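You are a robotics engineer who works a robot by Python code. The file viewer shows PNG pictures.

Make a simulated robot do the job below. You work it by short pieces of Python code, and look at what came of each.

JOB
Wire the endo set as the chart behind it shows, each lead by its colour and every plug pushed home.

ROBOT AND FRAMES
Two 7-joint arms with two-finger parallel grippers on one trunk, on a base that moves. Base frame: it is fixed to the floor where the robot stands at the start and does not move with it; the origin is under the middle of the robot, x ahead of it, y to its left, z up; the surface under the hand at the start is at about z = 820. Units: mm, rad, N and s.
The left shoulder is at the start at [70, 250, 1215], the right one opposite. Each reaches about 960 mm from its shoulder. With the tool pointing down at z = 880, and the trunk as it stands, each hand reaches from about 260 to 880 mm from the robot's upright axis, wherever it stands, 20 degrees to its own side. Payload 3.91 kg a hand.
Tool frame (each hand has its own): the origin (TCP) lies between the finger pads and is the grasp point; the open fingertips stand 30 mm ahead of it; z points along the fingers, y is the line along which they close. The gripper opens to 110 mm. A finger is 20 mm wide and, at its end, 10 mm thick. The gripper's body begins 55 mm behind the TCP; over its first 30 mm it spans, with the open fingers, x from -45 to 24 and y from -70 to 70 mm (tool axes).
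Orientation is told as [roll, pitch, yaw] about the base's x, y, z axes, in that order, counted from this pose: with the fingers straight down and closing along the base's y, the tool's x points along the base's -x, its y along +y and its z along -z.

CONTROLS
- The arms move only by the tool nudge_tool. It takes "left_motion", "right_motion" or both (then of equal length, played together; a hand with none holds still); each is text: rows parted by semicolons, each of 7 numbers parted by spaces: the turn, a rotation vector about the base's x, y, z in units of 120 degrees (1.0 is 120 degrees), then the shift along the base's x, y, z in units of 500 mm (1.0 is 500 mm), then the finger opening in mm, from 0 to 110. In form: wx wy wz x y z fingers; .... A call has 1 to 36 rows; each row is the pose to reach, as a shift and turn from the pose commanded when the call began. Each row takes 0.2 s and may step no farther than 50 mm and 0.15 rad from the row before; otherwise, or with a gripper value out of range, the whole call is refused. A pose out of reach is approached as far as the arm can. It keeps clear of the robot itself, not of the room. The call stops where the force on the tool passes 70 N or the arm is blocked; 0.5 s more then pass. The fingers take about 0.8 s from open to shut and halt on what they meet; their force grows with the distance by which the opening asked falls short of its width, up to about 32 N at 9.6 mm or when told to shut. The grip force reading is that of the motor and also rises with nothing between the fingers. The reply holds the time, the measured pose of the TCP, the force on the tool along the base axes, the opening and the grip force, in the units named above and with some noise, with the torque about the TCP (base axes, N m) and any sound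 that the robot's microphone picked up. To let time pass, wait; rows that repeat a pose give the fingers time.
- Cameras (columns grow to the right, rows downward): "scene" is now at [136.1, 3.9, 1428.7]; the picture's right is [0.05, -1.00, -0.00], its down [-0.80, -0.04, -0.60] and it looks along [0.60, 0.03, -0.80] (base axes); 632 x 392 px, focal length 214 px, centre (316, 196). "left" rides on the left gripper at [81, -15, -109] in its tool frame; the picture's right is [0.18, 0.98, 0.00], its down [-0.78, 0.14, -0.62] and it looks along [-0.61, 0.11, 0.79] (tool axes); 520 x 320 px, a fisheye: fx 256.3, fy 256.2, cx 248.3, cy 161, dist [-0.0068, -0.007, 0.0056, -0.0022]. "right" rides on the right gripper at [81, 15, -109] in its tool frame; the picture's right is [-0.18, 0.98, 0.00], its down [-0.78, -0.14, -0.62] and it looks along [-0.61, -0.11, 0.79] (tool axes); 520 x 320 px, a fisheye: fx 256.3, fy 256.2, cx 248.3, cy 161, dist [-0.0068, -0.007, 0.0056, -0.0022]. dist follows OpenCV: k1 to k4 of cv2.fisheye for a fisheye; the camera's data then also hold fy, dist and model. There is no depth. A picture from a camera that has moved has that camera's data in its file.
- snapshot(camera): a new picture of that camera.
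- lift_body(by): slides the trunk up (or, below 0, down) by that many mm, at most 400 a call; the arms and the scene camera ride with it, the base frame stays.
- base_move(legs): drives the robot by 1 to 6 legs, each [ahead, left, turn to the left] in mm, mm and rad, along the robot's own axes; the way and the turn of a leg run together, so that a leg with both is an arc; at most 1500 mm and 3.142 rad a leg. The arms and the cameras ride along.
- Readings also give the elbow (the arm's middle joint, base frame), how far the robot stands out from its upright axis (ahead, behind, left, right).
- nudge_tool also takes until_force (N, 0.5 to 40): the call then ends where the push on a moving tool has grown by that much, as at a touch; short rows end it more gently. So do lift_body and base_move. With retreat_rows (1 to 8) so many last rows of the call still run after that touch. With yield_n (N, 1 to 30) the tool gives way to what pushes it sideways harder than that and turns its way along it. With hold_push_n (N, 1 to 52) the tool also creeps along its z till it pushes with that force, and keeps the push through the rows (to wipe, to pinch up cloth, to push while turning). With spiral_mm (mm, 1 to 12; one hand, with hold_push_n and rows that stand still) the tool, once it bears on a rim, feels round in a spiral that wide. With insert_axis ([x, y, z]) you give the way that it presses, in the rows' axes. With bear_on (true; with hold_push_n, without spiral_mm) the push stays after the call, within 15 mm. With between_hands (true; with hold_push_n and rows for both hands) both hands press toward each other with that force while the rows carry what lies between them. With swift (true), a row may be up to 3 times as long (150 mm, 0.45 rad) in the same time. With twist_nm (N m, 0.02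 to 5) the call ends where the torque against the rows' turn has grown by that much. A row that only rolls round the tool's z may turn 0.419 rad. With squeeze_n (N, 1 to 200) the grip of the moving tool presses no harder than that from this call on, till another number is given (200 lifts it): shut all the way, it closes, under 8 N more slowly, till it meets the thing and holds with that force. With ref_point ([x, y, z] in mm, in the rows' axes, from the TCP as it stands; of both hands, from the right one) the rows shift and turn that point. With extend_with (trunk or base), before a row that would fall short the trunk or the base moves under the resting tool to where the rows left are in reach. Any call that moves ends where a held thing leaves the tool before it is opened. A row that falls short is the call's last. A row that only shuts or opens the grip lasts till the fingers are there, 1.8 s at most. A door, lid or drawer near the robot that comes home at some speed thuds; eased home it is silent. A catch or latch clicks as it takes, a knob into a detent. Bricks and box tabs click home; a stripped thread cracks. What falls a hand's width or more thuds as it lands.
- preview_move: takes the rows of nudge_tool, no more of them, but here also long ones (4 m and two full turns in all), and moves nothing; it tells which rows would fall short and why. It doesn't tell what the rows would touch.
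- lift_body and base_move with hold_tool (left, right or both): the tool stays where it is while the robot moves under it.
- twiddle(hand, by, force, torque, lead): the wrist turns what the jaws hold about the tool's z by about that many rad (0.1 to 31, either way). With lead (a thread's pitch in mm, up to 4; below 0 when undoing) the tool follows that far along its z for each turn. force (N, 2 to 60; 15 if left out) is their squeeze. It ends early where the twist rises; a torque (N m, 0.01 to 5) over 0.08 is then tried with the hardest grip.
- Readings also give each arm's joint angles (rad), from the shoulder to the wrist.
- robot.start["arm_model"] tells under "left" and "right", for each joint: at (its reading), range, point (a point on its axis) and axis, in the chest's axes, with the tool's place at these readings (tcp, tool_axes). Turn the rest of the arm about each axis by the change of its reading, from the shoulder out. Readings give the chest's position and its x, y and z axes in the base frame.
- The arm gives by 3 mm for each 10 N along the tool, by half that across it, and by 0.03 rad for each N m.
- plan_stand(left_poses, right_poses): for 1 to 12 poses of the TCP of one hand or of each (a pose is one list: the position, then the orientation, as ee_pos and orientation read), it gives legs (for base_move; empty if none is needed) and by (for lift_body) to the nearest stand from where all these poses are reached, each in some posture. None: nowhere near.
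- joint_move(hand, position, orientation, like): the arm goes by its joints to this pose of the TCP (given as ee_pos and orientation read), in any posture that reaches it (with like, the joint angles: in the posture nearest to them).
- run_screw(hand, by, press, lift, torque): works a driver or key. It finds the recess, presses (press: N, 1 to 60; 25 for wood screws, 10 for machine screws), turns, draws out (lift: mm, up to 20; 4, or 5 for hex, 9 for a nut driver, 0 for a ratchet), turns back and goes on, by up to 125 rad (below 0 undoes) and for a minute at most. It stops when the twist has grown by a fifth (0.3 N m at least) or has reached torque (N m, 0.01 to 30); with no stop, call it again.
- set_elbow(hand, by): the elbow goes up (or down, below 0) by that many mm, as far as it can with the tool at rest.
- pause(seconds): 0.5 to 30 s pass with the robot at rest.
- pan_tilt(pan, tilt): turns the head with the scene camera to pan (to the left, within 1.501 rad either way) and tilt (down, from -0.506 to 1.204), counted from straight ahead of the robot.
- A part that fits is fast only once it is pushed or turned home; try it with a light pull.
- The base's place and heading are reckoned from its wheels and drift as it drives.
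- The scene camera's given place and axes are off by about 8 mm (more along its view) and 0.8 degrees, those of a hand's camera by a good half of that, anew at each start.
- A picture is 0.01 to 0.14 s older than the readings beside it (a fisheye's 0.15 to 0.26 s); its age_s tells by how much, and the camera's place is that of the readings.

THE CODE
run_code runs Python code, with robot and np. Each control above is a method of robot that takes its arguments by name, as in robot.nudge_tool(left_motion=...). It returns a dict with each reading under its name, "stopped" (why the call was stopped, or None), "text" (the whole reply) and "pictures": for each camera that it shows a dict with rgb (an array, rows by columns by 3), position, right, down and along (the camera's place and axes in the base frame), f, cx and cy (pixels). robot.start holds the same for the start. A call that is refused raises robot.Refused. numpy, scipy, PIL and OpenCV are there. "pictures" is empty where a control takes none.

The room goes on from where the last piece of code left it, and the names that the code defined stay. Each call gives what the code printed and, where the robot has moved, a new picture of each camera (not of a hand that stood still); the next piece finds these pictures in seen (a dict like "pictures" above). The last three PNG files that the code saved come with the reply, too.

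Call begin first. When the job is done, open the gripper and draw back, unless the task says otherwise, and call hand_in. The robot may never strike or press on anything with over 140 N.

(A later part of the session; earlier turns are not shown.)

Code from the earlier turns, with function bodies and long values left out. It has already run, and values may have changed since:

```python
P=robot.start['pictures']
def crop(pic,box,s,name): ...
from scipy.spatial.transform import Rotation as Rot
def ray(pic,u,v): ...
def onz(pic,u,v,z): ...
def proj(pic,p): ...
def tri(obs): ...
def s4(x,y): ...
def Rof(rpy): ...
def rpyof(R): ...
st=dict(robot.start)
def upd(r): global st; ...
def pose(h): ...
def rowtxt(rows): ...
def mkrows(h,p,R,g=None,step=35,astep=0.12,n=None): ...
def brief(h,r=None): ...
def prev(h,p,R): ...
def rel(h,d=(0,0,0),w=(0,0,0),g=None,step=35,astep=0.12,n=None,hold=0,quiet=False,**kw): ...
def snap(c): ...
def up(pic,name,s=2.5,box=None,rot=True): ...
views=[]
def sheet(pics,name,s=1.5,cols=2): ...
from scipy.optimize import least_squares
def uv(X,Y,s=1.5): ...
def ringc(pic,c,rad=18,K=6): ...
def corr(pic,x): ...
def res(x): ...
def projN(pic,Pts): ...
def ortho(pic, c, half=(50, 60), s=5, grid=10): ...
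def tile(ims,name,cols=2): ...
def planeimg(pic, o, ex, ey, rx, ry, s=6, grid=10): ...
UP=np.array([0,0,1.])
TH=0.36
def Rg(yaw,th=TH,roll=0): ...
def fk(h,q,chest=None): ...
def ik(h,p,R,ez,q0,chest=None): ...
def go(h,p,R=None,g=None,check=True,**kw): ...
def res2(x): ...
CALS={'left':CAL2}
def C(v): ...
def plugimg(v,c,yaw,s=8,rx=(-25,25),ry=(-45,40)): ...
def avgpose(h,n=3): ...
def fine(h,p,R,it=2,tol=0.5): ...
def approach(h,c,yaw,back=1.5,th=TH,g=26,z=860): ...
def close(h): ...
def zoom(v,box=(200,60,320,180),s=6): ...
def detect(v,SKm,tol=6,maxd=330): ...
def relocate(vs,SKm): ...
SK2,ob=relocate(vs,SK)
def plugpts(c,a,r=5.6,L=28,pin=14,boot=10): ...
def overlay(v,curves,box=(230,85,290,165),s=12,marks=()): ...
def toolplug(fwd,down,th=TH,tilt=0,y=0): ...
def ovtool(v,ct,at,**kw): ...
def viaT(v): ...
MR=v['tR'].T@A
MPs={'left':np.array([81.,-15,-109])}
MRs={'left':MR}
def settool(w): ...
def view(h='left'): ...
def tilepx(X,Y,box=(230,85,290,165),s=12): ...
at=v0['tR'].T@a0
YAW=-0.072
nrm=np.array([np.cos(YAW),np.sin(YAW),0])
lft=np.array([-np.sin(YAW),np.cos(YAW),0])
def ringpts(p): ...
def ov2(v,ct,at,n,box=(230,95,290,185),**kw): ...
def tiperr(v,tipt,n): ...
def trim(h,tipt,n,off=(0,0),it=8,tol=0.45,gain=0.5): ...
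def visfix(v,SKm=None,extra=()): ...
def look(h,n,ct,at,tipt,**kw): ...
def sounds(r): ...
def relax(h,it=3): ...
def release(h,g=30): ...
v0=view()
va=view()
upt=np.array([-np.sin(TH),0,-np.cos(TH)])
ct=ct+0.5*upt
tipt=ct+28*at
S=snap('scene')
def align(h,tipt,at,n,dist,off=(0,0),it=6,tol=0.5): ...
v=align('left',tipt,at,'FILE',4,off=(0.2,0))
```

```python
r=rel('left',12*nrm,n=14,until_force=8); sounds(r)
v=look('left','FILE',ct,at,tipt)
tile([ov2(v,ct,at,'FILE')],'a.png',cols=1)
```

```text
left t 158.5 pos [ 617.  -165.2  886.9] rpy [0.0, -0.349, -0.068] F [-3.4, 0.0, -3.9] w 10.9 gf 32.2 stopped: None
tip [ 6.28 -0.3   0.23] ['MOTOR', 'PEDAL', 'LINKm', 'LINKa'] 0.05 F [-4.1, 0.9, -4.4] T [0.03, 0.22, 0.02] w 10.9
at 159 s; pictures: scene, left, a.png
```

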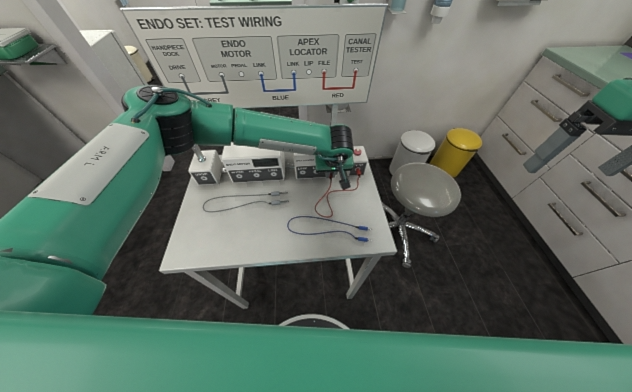

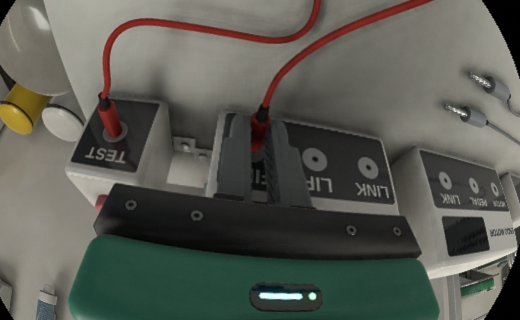

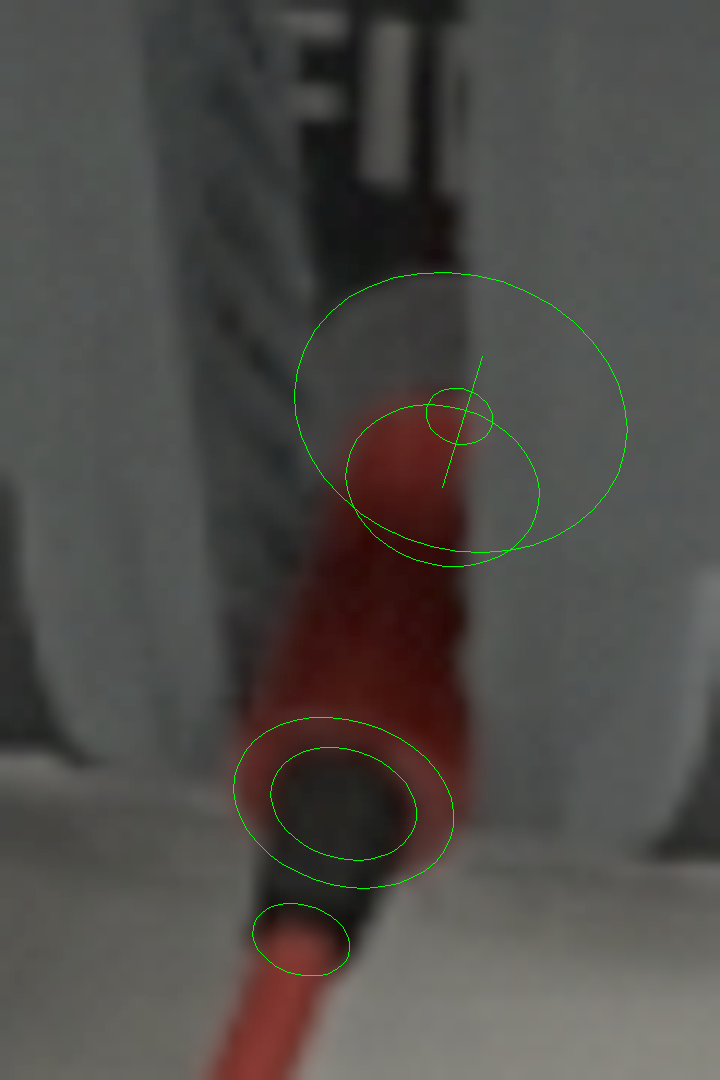

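```python
r=rel('left',13*nrm-1.0*UP,n=15,until_force=14); sounds(r)
v=look('left','FILE',ct,at,tipt)
tile([ov2(v,ct,at,'FILE')],'a.png',cols=1)
```

```text
left t 162.8 pos [ 623.2 -164.9  886. ] rpy [0.006, -0.348, -0.068] F [-3.0, 1.3, -0.2] w 10.9 gf 31.9 stopped: stopped in row 15 (left hand): the force on the tool changed by as much as was asked; the commanded pose now lies on the row's line, as far along as the tool got
  > heard: snap
tip [14.29  0.46 -0.64] ['PEDAL', 'LINKm', 'LINKa', 'LIP'] 0.06 F [-2.9, 3.4, -1.0] T [0.09, 0.13, 0.08] w 10.9
at 163 s; pictures: scene, left, a.png
```

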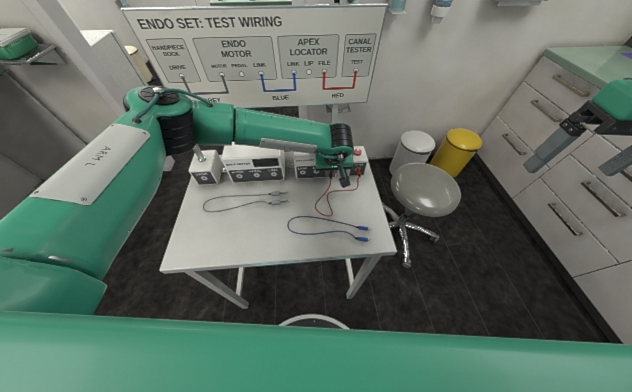

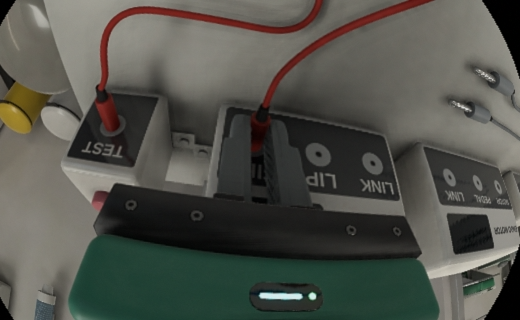

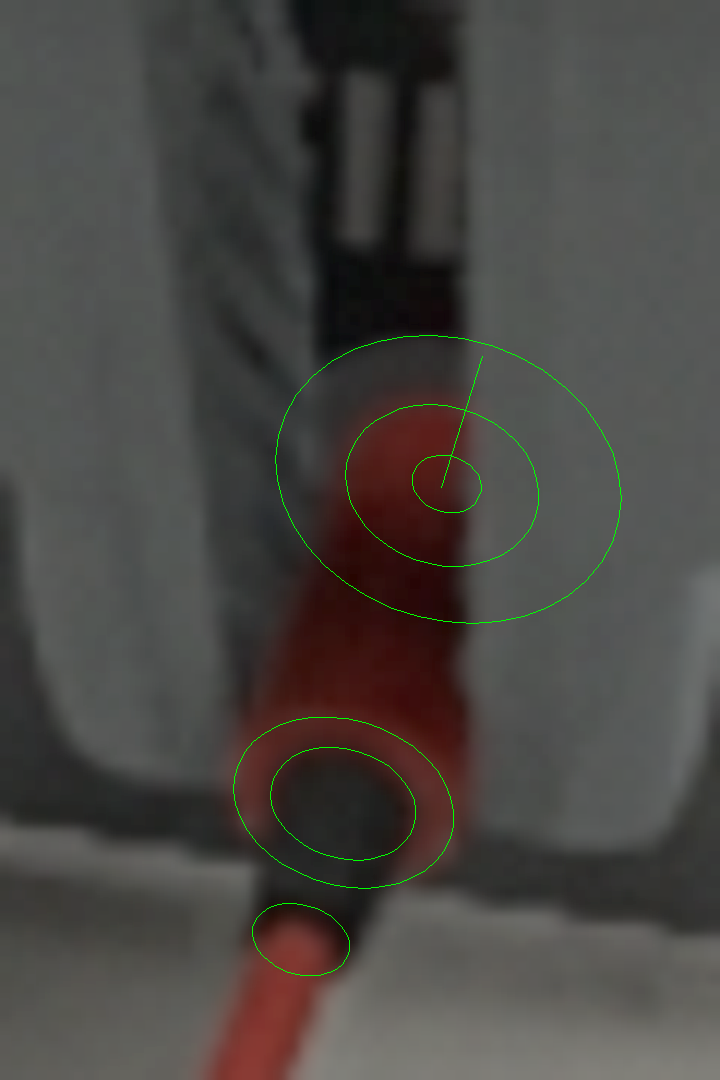

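```python
release('left')
go('left',[560,-130,925],Rg(-0.5),g=90); v=view()
c=proj(C(v),SK2['FILE']).astype(int); zoom(v,(c[0]-110,c[1]-60,c[0]+50,c[1]+40),7).save('a.png')
go('left',[480,100,1000],Rg(-0.2)); go('left',[450,400,1050],Rg(0))
go('right',[430,-330,1080],Rg(-0.1),g=110)
upd(robot.pause(seconds=1)); q=snap('right'); p,R=pose('right'); A=np.array([q['right'],q['down'],q['along']]).T
print(R.T@(q['position']-p),(R.T@A).T.round(4).tolist(),MR.T.round(4).tolist())
```

```text
left t 166.5 pos [ 623.  -164.7  885.7] rpy [-0.002, -0.356, -0.066] F [-0.2, -0.2, -1.1] w 10.9 gf 32.0 stopped: None
left t 169.3 pos [ 623.1 -165.3  886.3] rpy [0.001, -0.361, -0.068] F [0.1, 0.6, -0.2] w 30.1 gf 0.1 stopped: None
left t 170.8 pos [ 612.6 -164.7  931.9] rpy [-0.001, -0.361, -0.068] F [-0.1, 0.5, 0.2] w 30.1 gf 0.1 stopped: None
left t 172.0 pos [ 558.9 -128.   925.8] rpy [-0.003, -0.365, -0.499] F [0.4, -0.1, 0.0] w 90.0 gf 0.0 stopped: None
left t 174.8 pos [478.8  99.5 997.3] rpy [0.002, -0.358, -0.204] F [-0.5, -0.8, 0.4] w 90.0 gf 0.0 stopped: None
left t 177.2 pos [ 453.   399.9 1053.6] rpy [-0.004, -0.357, -0.001] F [0.1, -0.3, -0.4] w 90.0 gf 0.0 stopped: None
right t 179.8 pos [ 430.4 -330.2 1080.6] rpy [0.002, -0.359, -0.1] F [-0.8, 0.0, -0.3] w 110.2 gf 0.1 stopped: None
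[  81.32   13.05 -109.32] [[-0.178, 0.984, 0.0005], [-0.7761, -0.1402, -0.6148], [-0.6049, -0.1098, 0.7887]] [[0.1781, 0.984, 0.0025], [-0.7755, 0.142, -0.6151], [-0.6056, 0.1076, 0.7884]]
at 181 s; pictures: scene, right, left, a.png
```

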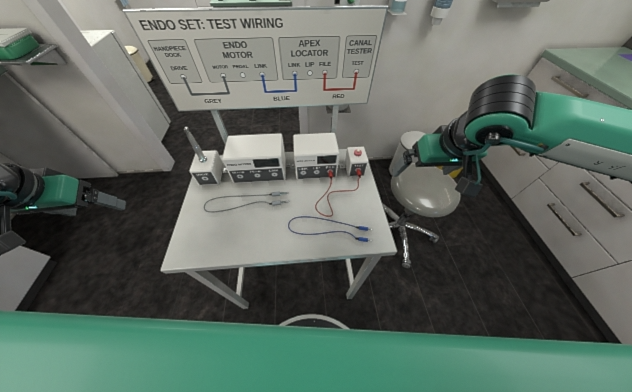

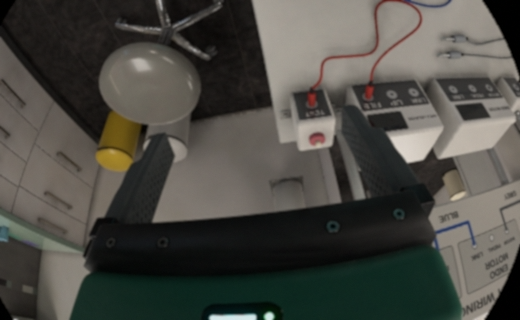

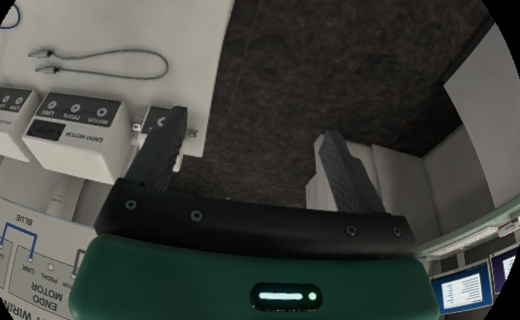

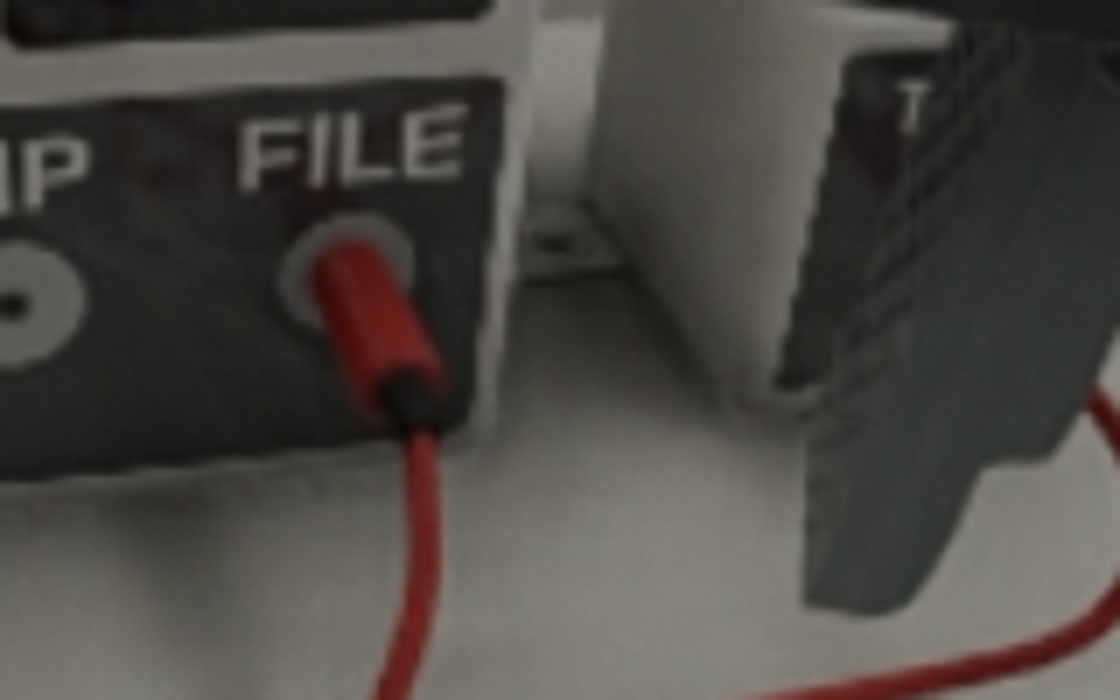

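```python
MPs['right']=np.array([81.,15,-109]); MRs['right']=R.T@A; CALS['right']=np.zeros(6)
rv=[]
for p,yaw,th in [([540,-100,950],-0.07,0.4),([590,-90,915],-0.07,0.4),([570,-20,920],0.5,0.4),([590,30,905],-0.07,0.36),([560,20,920],-0.7,0.36),([540,-20,930],-1.3,0.2),([560,-90,930],-0.07,0.0)]:
    go('right',p,Rg(yaw,th)); rv.append(view('right'))
print(st['right_joint angles'],st['right_elbow'])
SKf={n:SK2[n] for n in ('MOTOR','PEDAL','LINKm','LINKa','LIP')}
robs=[(i,n,c) for i,v in enumerate(rv) for n,c in detect(v,SKf,tol=10,maxd=300).items()]
print([(i,n) for i,n,c in robs])
sheet(rv[1:5],'a.png'); up(rv[3],'b.png',s=3)
```

```text
right t 183.2 pos [ 539.2 -100.5  949.4] rpy [0.003, -0.399, -0.071] F [0.3, 0.4, 0.2] w 110.2 gf 0.0 stopped: None
right t 184.8 pos [589.7 -89.9 916. ] rpy [-0.002, -0.406, -0.072] F [0.5, -0.2, -0.3] w 110.2 gf 0.0 stopped: None
right t 187.6 pos [570.2 -20.1 920.4] rpy [0.0, -0.396, 0.498] F [0.2, 0.9, -0.5] w 110.2 gf 0.1 stopped: None
right t 189.6 pos [590.2  30.6 903.2] rpy [0.0, -0.359, -0.071] F [-0.3, 0.0, 0.2] w 110.2 gf 0.1 stopped: None
right t 191.7 pos [559.2  19.6 922.6] rpy [0.0, -0.355, -0.701] F [-0.8, -1.0, -0.4] w 110.2 gf 0.0 stopped: None
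right t 194.1 pos [539.1 -19.6 928.5] rpy [-0.003, -0.205, -1.296] F [-1.0, 0.1, -0.2] w 110.2 gf 0.1 stopped: None
right t 197.4 pos [562.7 -90.2 930.4] rpy [0.007, 0.001, -0.074] F [0.3, -0.3, -0.1] w 110.2 gf 0.0 stopped: None
[1.358, 0.258, -1.552, 1.574, -1.775, 1.531, -1.948] [380.4, -415.6, 1139.6]
[(0, 'LINKa'), (0, 'LIP'), (1, 'PEDAL'), (1, 'LINKm'), (1, 'LINKa'), (1, 'LIP'), (2, 'PEDAL'), (2, 'LINKm'), (2, 'LIP'), (3, 'MOTOR'), (3, 'PEDAL'), (3, 'LINKm'), (4, 'MOTOR'), (4, 'PEDAL'), (4, 'LINKa'), (5, 'LINKm'), (5, 'LIP'), (6, 'LINKa'), (6, 'LIP')]
at 198 s; pictures: scene, right, a.png, b.png
```

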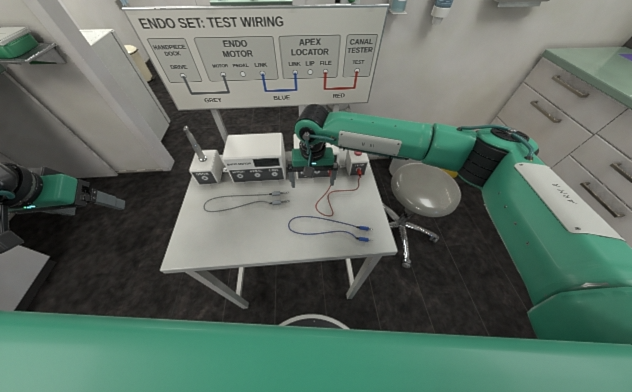

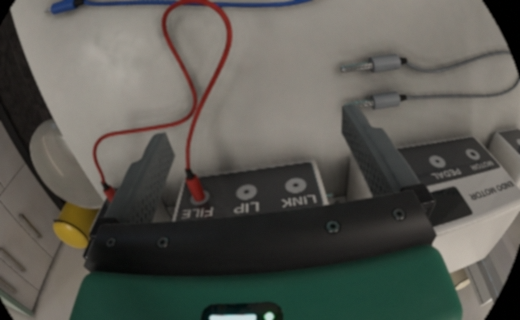

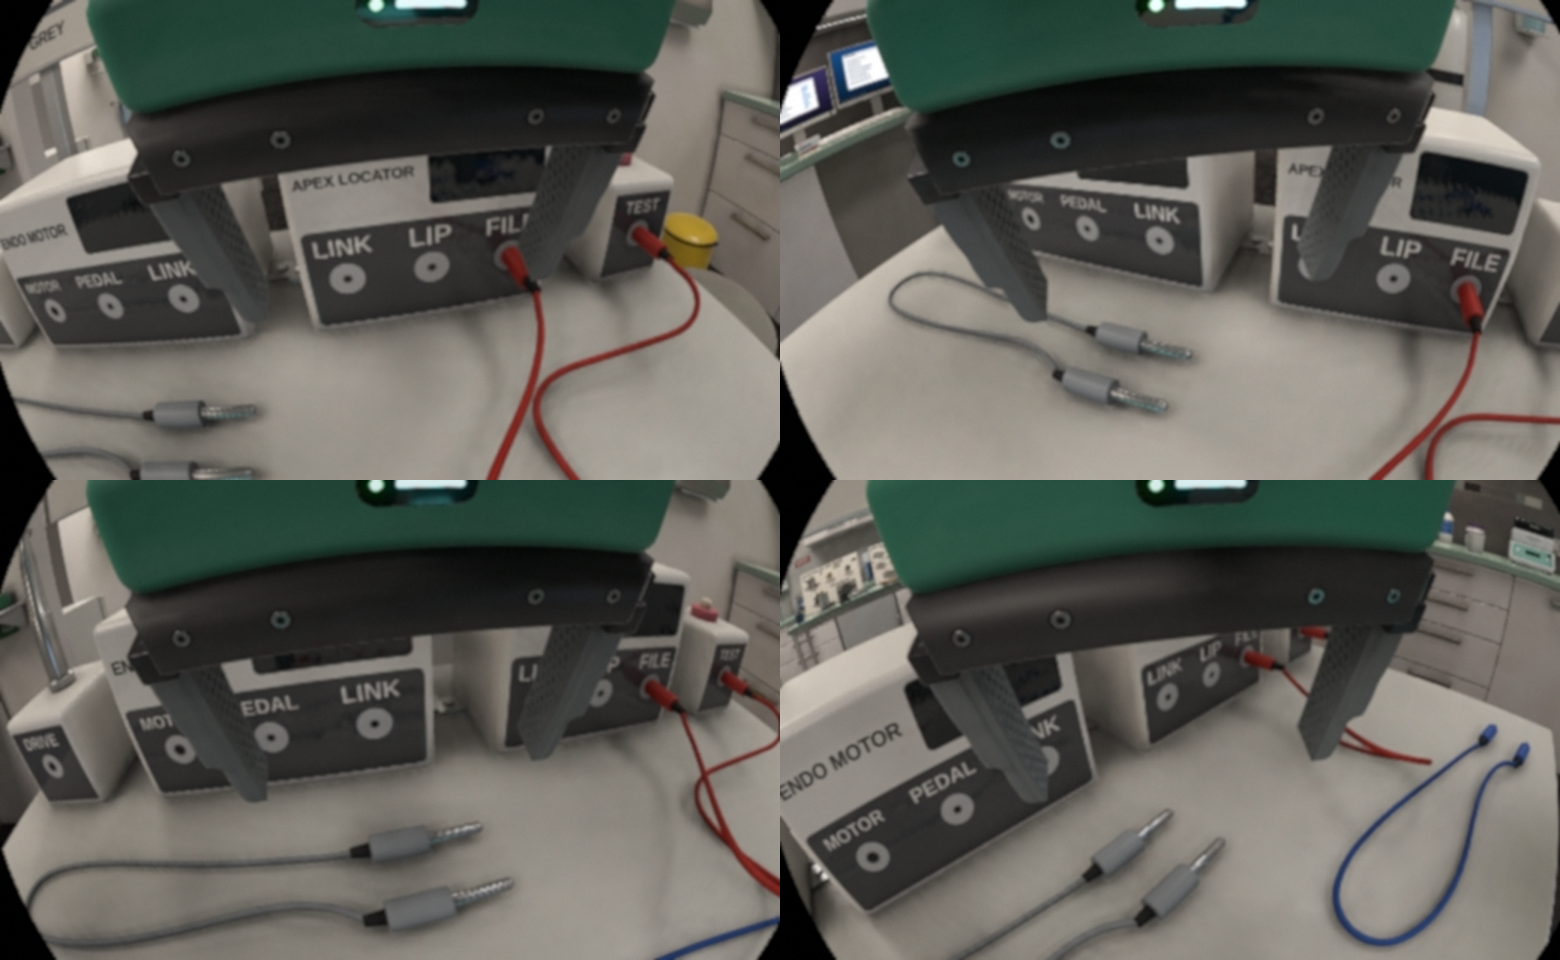

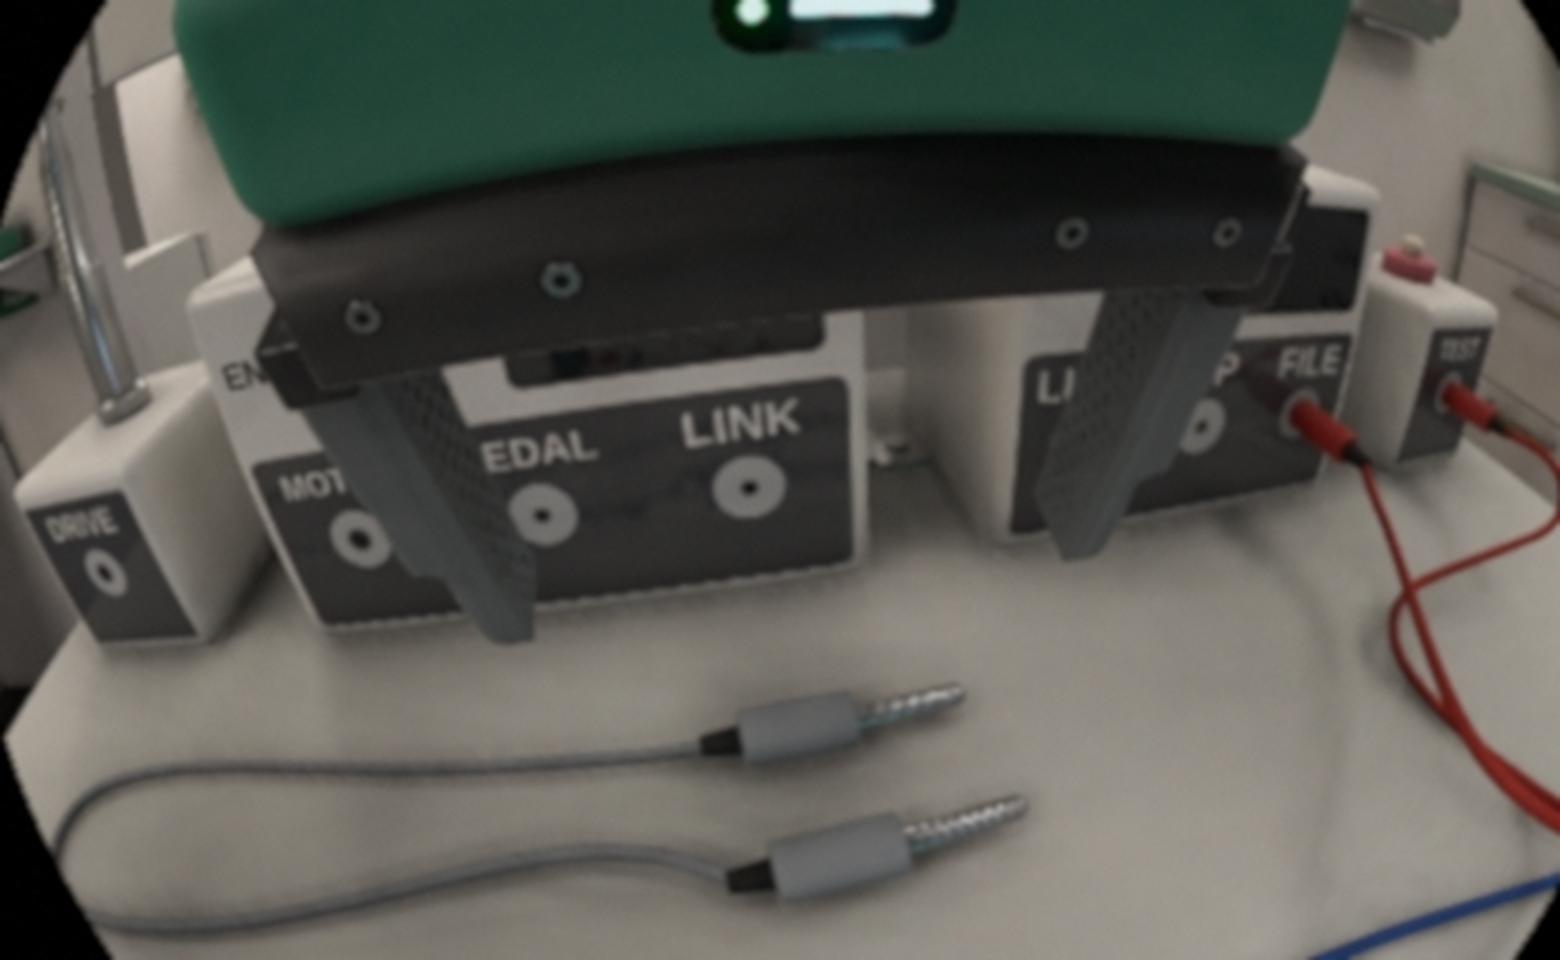

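```python
rtips=[((10,55,30),uv(535,638,3)),((-10,55,30),uv(535,565,3)),((10,-55,30),uv(1063,559,3)),((-10,-55,30),uv(1036,495,3))]
ro=[o for o in robs if not (o[0]==3 and o[1] in('MOTOR','PEDAL'))]
def res3(x):
    r=[]
    cv=[corr(corr(v,x),x[9+6*i:15+6*i]) for i,v in enumerate(rv)]
    for i,n,c in ro: r+=list((proj(cv[i],SK2[n]+x[6:9])-c)/0.25)
    v=corr(rv[3],x)
    for t,c in rtips: r+=list((proj(v,v['tp']+v['tR']@np.array(t))-c)/1.0)
    return np.r_[r,(x[9:].reshape(-1,6)/[.002,.002,.002,.7,.7,.7]).ravel(),x[:3]/.008,x[3:6]/4,x[6:9]/2]
s3=least_squares(res3,np.zeros(9+6*len(rv)),loss='soft_l1'); print(np.degrees(s3.x[:3]),s3.x[3:9]); print(s3.fun[:2*len(ro)]*.25, s3.fun[2*len(ro):2*len(ro)+8]); print(s3.x[9:].reshape(-1,6)*[1000,1000,1000,1,1,1])
CALS['right']=s3.x[:6]; ROFF=s3.x[6:9]
go('right',[450,-200,950],Rg(-1.2),g=26)
go('right',[422,-222,885],Rg(-1.89)); v=view('right'); print(st['right_joint angles'],st['right_elbow'])
tile([plugimg(v,(423,-232,828.2),-1.89),plugimg(v,(386,-220,828.2),-1.89)],'a.png')
```

```text
[-0.24  0.1  -0.51] [-3.24 -2.6   3.01  1.79 -0.37 -2.34]
[ 0.04  0.01 -0.02 -0.07 -0.06 -0.03  0.07  0.01  0.04 -0.06 -0.06  0.04  0.03  0.03  0.14  0.01 -0.11  0.01 -0.   -0.02 -0.07  0.05  0.    0.02  0.14 -0.05
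 -0.02 -0.02  0.01  0.02  0.02  0.03 -0.08  0.03] [-1.06 -1.32 -1.72  1.99  0.09 -1.98  1.04  1.28]
[[ 1.08  0.27  0.06  0.12 -0.51 -0.09]
 [ 0.65 -0.08 -0.43 -0.01 -0.43 -0.19]
 [-0.85  0.9  -0.14  0.49  0.54 -0.93]
 [ 0.32 -0.04 -0.03 -0.02 -0.18 -0.  ]
 [-0.28  1.04  0.32  1.19  0.2   0.81]
 [-0.1  -0.12 -0.23 -0.14 -0.07 -0.01]
 [-1.04 -0.98  0.2  -0.57  0.59 -0.08]]
right t 200.4 pos [ 448.8 -201.8  950.4] rpy [0.002, -0.36, -1.2] F [-0.7, -0.6, -0.6] w 26.3 gf 0.0 stopped: None
right t 201.9 pos [ 421.1 -220.3  884. ] rpy [0.002, -0.366, -1.893] F [-0.2, 0.6, 0.6] w 26.3 gf 0.0 stopped: None
[1.344, 0.508, -1.745, 1.969, -1.854, 1.754, 0.056] [325.4, -503.5, 1137.2]
at 203 s; pictures: scene, right, a.png
```

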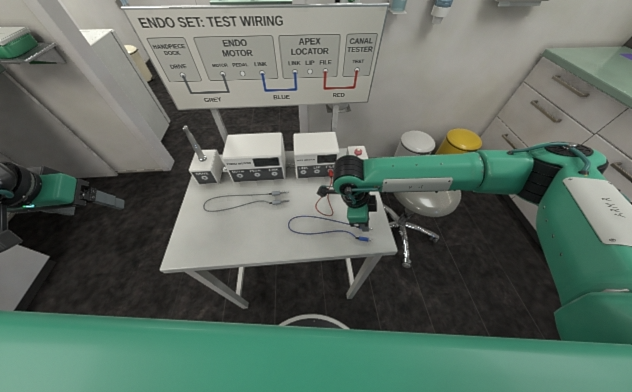

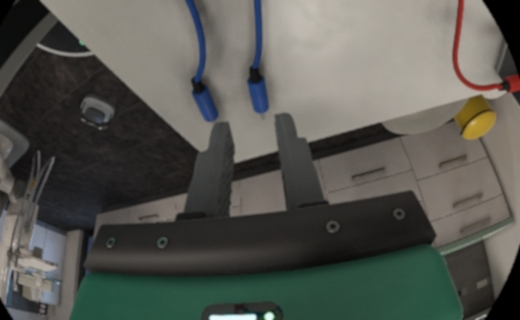

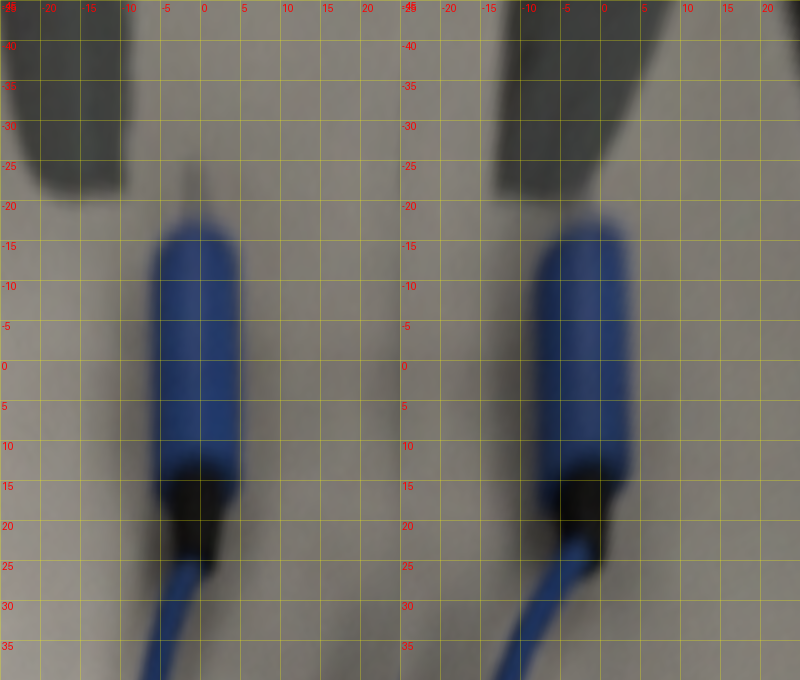

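```python
go('right',[450,-200,1000],Rg(-1.2))
S0=P['scene']
for px,z in [((103,212),0),((30,305),0),((108,45),750),((108,45),900),((20,75),750),((20,75),900),((140,158),0),((215,150),0)]: print(px,z,onz(S0,*px,z))
print(st['left_elbow'],st['left_ee_pos'],st['stands out'],st['right_elbow'])
r=upd(robot.pan_tilt(pan=1.0,tilt=0.7)); S=snap('scene'); up(S,'a.png',s=2,rot=False)
r=upd(robot.pan_tilt(pan=0.0,tilt=0.927))
```

```text
right t 204.1 pos [ 450.8 -200.4  999.3] rpy [-0.007, -0.352, -1.192] F [-0.3, -0.2, -0.3] w 26.3 gf 0.0 stopped: None
(103, 212) 0 [ 960.24 1722.65    0.  ]
(30, 305) 0 [ 296.63 1738.2     0.  ]
(108, 45) 750 [2117.26 1827.15  750.  ]
(108, 45) 900 [1679.4  1424.19  900.  ]
(20, 75) 750 [1569.24 2090.58  750.  ]
(20, 75) 900 [1252.5 1629.4  900. ]
(140, 158) 0 [1569.54 1759.84    0.  ]
(215, 150) 0 [1715.83 1079.98    0.  ]
[95.8, 628.2, 1173.8] [452.4, 402.4, 1054.1] [531.0, 290.0, 711.0, 488.0] [343.6, -498.7, 1232.0]
at 207 s; pictures: scene, right, a.png
```

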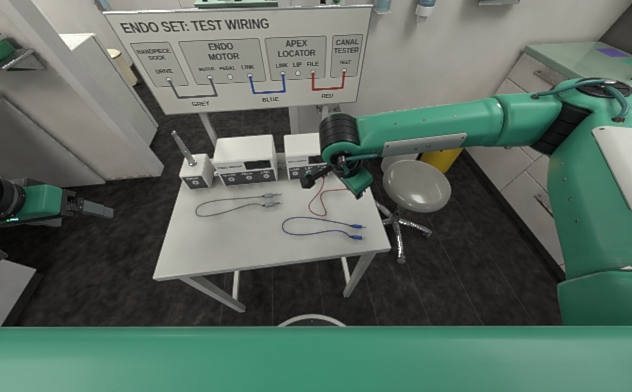

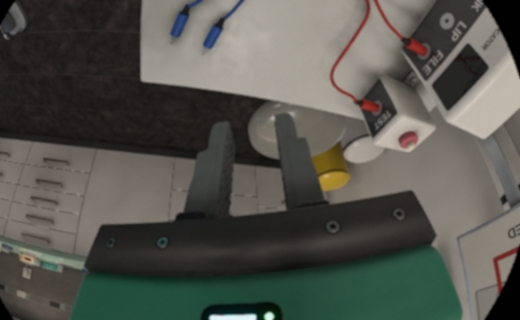

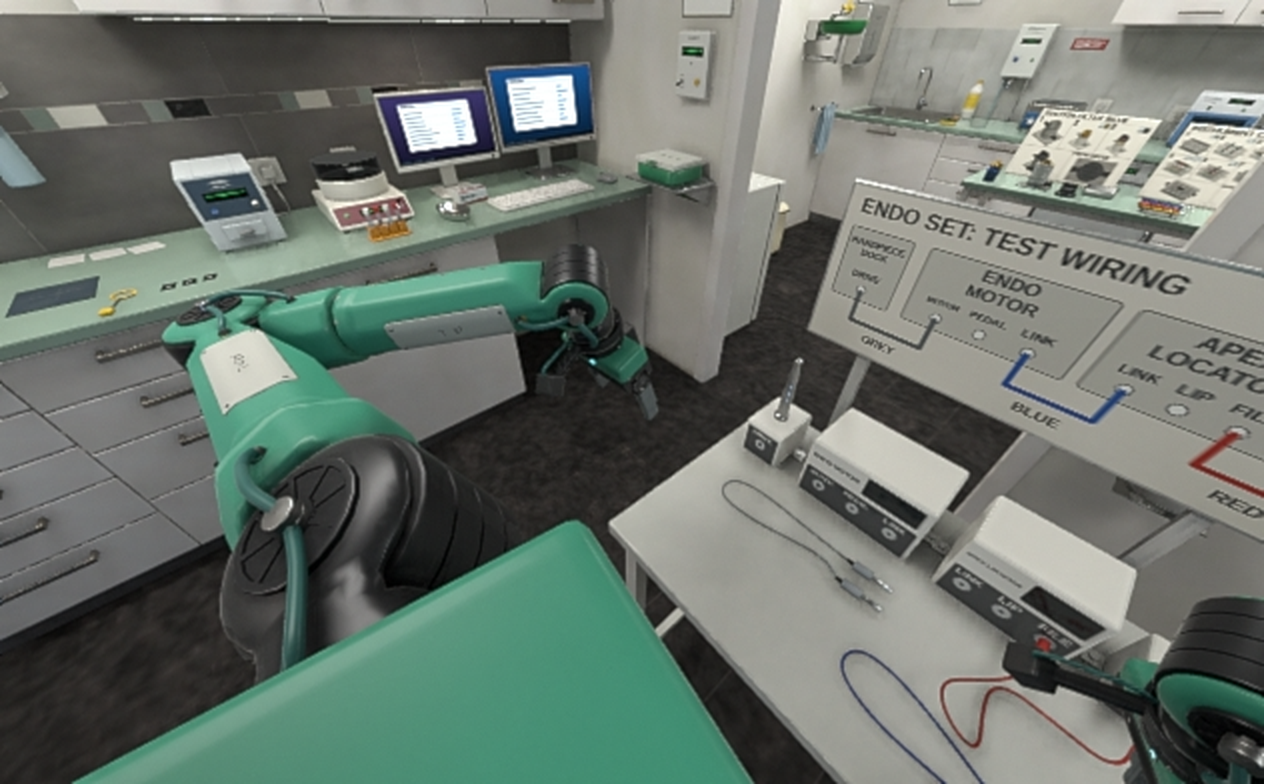

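```python
r=upd(robot.base_move(legs=[[0,0,0.42]])); print(st['robot x, y, heading'],r['stopped']); upd(robot.pan_tilt(pan=-0.15,tilt=0.927))
OFF={'left':np.zeros(3),'right':ROFF.copy()}
def view(h='left'):
    upd(robot.pause(seconds=0.6))
    pic=dict(snap(h)); pic['h']=h; pic['position']=pic['position']-OFF[h]; pic['rp'],pic['rR']=pose(h); settool(pic); views.append(pic); return pic
SKall=dict(SK2); free=['DRIVE','MOTOR','PEDAL','LINKm','LINKa','LIP']
vs=[]
go('right',[560,150,930],Rg(-0.07),g=60); vs.append(view('right'))
go('right',[590,230,910],Rg(-0.07)); vs.append(view('right')); print(st['right_joint angles']); print(prev('right',[660,270,890],Rg(YAW)))
go('right',[550,80,920],Rg(-0.9)); vs.append(view('right'))
go('right',[555,42,885],Rg(-1.57),g=30); vs.append(view('right'))
SKn,ob=relocate(vs,{n:SK2[n] for n in free})
v=vs[-1]
tile([plugimg(v,(559,31.5,830),-1.57,ry=(-55,35)),plugimg(v,(597,31.5,830),-1.57,ry=(-55,35)),plugimg(vs[-2],(559,31.5,830),-1.57,ry=(-55,35)),plugimg(vs[0],(559,31.5,830),-1.57,ry=(-55,35))],'a.png',cols=4)
```

```text
[1.6, 1.0, 0.208] None
right t 211.7 pos [560.2 149.8 929.5] rpy [-0.002, -0.362, -0.068] F [1.7, -1.0, 0.0] w 60.1 gf 0.1 stopped: None
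right t 213.3 pos [586.9 229.5 909.6] rpy [-0.002, -0.357, -0.072] F [0.0, -0.4, 0.7] w 60.1 gf 0.1 stopped: None
[1.471, 0.0, -1.805, 1.365, -1.991, 1.368, -1.393]
every row is in reach
right t 215.7 pos [550.7  80.7 923.3] rpy [0.002, -0.357, -0.895] F [0.0, 0.0, 0.2] w 60.1 gf 0.1 stopped: None
right t 217.8 pos [554.6  40.6 882.7] rpy [0.002, -0.353, -1.58] F [0.3, 0.2, -0.5] w 30.3 gf 0.0 stopped: None
shift [ 0.39 -4.48  0.15] yaw -0.0112
0 DRIVE [0.27 0.24] | 0 MOTOR [ 0.18 -0.14] | 0 PEDAL [-0.6  -0.28] | 1 PEDAL [-1.6  -0.01] | 1 LINKm [-1.79 -0.14] | 2 PEDAL [ 1.61 -0.04] | 2 LINKa [ 0.71 -0.3 ] | 3 LINKa [ 0.64 -0.96] |
at 218 s; pictures: scene, right, left, a.png
```

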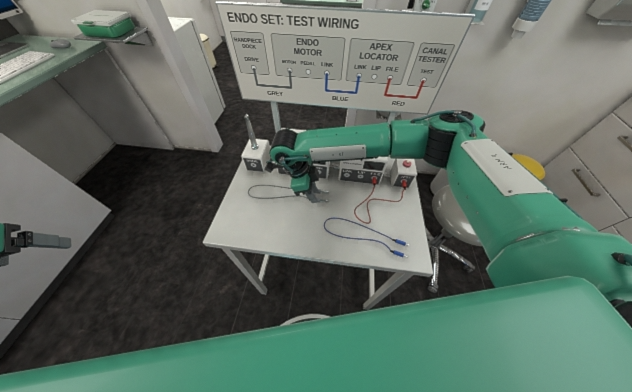

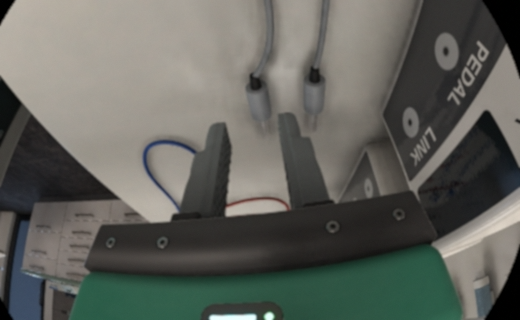

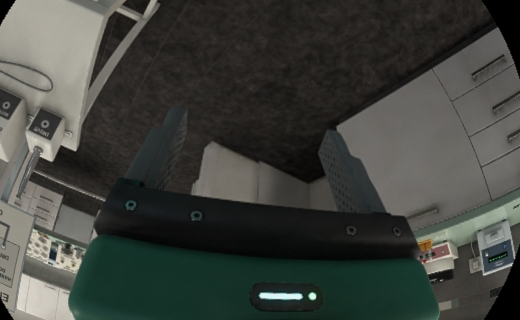

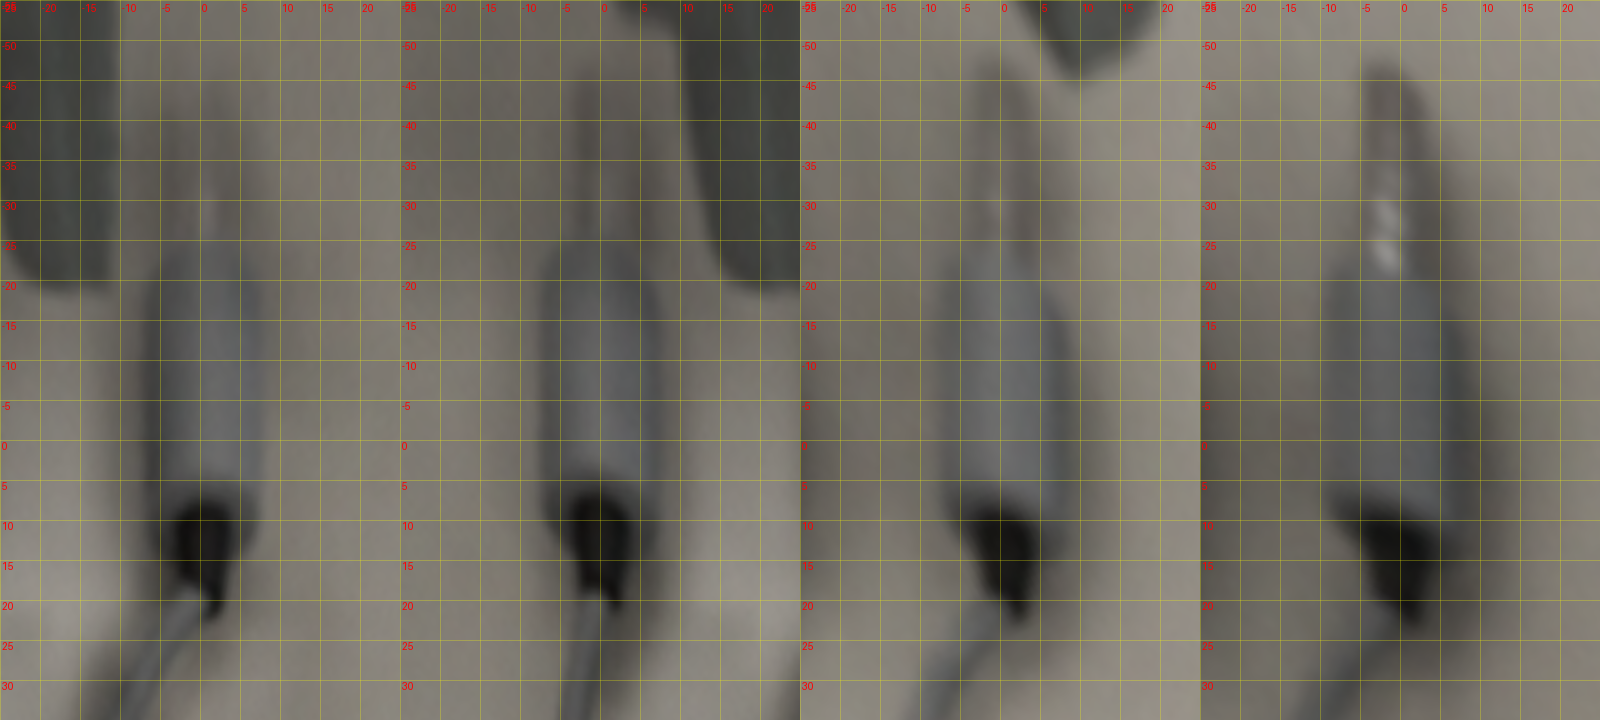

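```python
SK2=SKn; YAW=-0.080; nrm=np.array([np.cos(YAW),np.sin(YAW),0]); lft=np.array([-np.sin(YAW),np.cos(YAW),0])
print([ (w['rp']-w['tp']).round(1).tolist() for w in vs])
def bias(h): return np.mean([w['rp']-w['tp'] for w in [w for w in views if w['h']==h][-2:]],0)
b=bias('right')
approach('right',np.array([558.8,28.8])+b[:2],-1.57,g=30)
rel('right',(0,0,-13),n=13,until_force=2.5)
rel('right',(0,0,0.5))
v=view('right'); print(v['tp']); up(v,'b.png',s=6,box=(190,50,330,190))
```

```text
[[1.7, 1.0, -1.9], [0.8, -0.2, -0.7], [2.2, 2.0, 0.3], [1.4, 0.7, -1.7]]
right t 222.6 pos [560.5  40.8 859. ] rpy [0.0, -0.36, -1.576] F [0.4, -0.7, 0.3] w 30.3 gf 0.1 stopped: None
right t 225.5 pos [559.2  42.3 851.7] rpy [0.0, -0.36, -1.576] F [0.4, -0.7, 0.1] w 30.3 gf 0.0 stopped: stopped in row 12 (right hand): the force on the tool changed by as much as was asked; the commanded pose now lies on the row's line, as far along as the tool got
right t 225.7 pos [559.2  42.3 851.8] rpy [0.0, -0.36, -1.576] F [0.0, 0.4, 0.9] w 30.3 gf 0.0 stopped: None
[557.47  40.92 854.8 ]
at 226 s; pictures: scene, right, b.png
```

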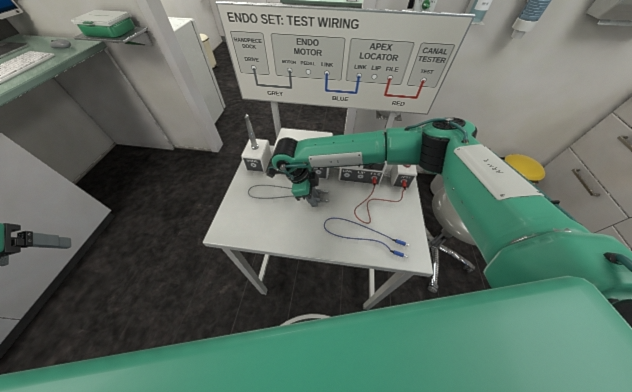

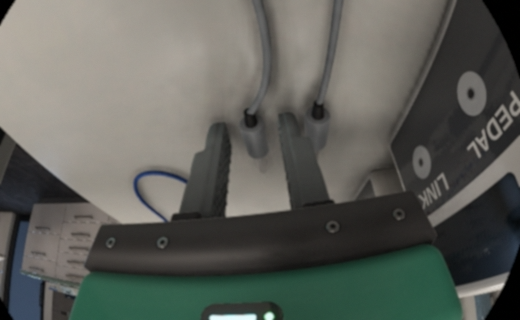

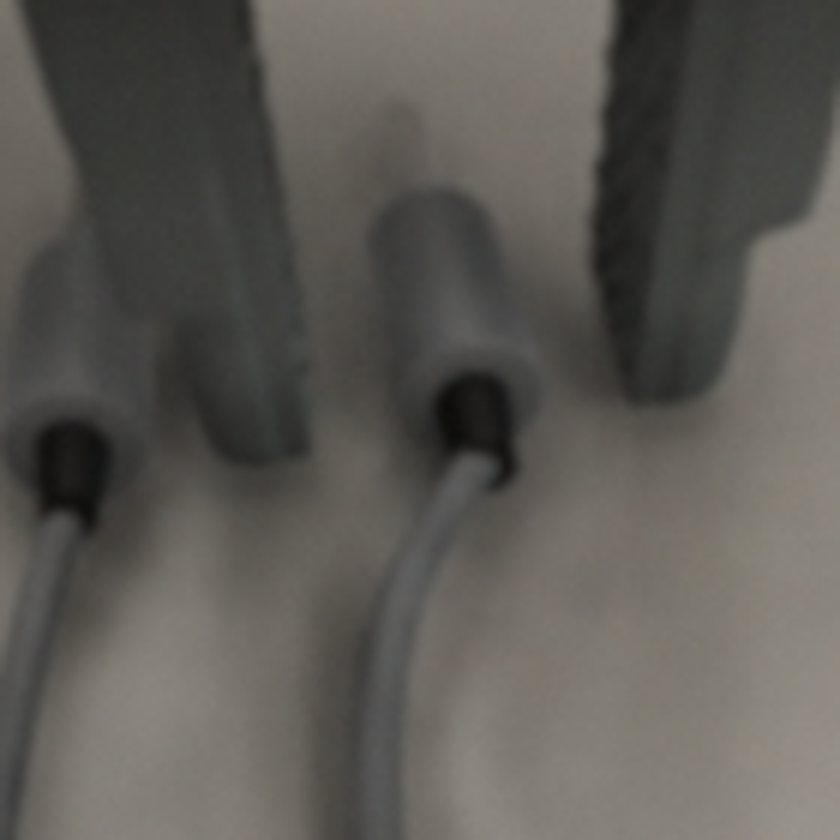

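```python
close('right')
rel('right',(0,0,10),step=5)
rel('right',(-64,24,0),step=10)
rel('right',(0,0,-13),n=13,until_force=2.5)
for g in (10,18,30): rel('right',g=g,hold=2,quiet=True)
rel('right',(0,0,35),step=10)
go('right',[567,40,885],Rg(-1.57),g=84); v=view('right')
tile([ortho(C(v),(550,40,830),half=(70,70)),plugimg(v,(597,28,830),-1.57,ry=(-55,35))],'a.png')
```

```text
right t 229.4 pos [560.7  41.2 853.2] rpy [-0.001, -0.363, -1.576] F [-0.4, -0.1, -0.1] w 13.5 gf 32.6 stopped: None
right t 230.2 pos [561.3  41.7 862.9] rpy [-0.001, -0.363, -1.576] F [-0.9, -0.1, 0.0] w 13.5 gf 32.0 stopped: None
right t 232.1 pos [496.6  66.  861.8] rpy [-0.003, -0.363, -1.576] F [-0.5, -0.4, -0.2] w 13.5 gf 31.9 stopped: None
right t 234.9 pos [496.9  66.3 852.1] rpy [-0.001, -0.363, -1.576] F [0.5, -0.2, -0.3] w 13.5 gf 32.3 stopped: stopped in row 12 (right hand): the force on the tool changed by as much as was asked; the commanded pose now lies on the row's line, as far along as the tool got
right t 238.8 pos [495.4  64.1 886.7] rpy [0.005, -0.356, -1.578] F [0.4, -0.2, -0.4] w 29.6 gf 0.1 stopped: None
right t 240.0 pos [567.2  40.9 885. ] rpy [-0.009, -0.361, -1.565] F [-0.6, 0.6, -0.3] w 83.6 gf 0.0 stopped: None
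at 241 s; pictures: scene, right, a.png
```

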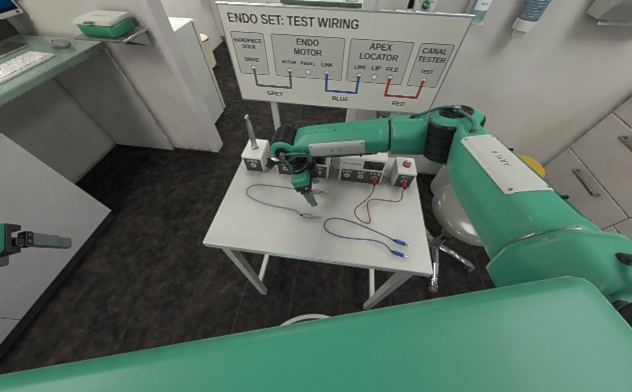

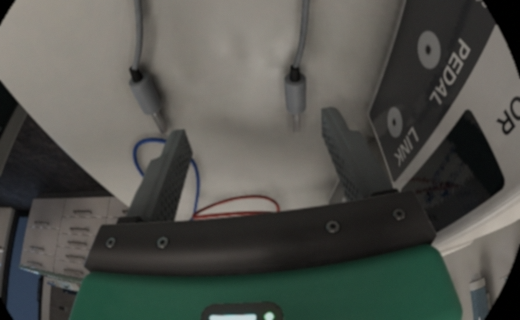

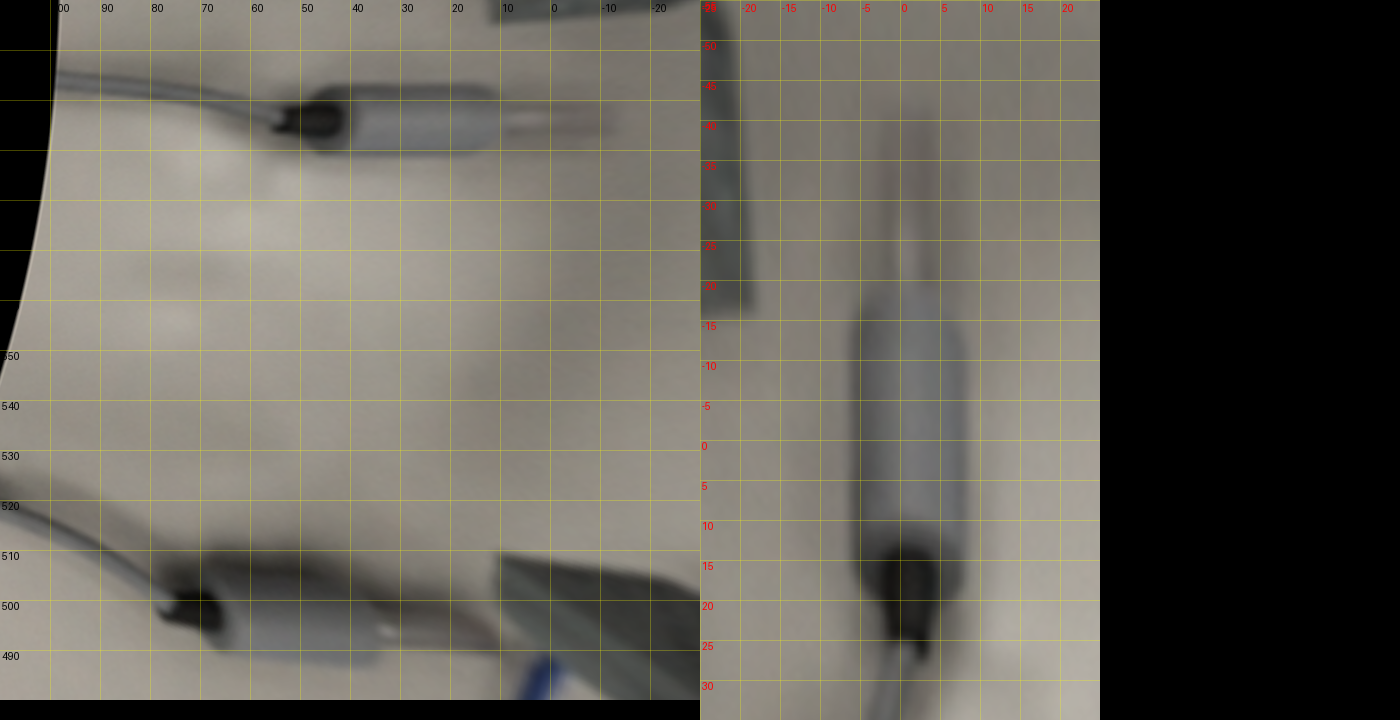

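```python
approach('right',np.array([570.5,30.0]),-1.57,g=80,z=858)
r=rel('right',(0,0,-4.5),n=5,until_force=2.5)
v1=view('right')
for g in range(74,20,-5): rel('right',g=g,hold=1,quiet=True)
brief('right')
rel('right',g=32,hold=2)
v=view('right'); tile([zoom(v1,(160,50,360,190),4),zoom(v,(160,50,360,190),4)],'a.png')
```

```text
right t 244.9 pos [570.5  41.5 858.1] rpy [-0.001, -0.361, -1.569] F [-0.1, -0.2, -0.7] w 79.5 gf 0.1 stopped: None
right t 246.1 pos [571.1  40.6 853.5] rpy [-0.001, -0.361, -1.569] F [0.1, -0.4, 0.2] w 79.5 gf 0.0 stopped: None
right t 255.6 pos [570.6  40.1 851.6] rpy [0.001, -0.357, -1.575] F [0.5, 0.2, -0.4] w 23.5 gf 0.0 stopped: None
right t 256.9 pos [570.4  40.5 853. ] rpy [0.003, -0.36, -1.574] F [-0.4, -0.4, 0.7] w 31.6 gf 0.0 stopped: None
at 258 s; pictures: scene, right, a.png
```

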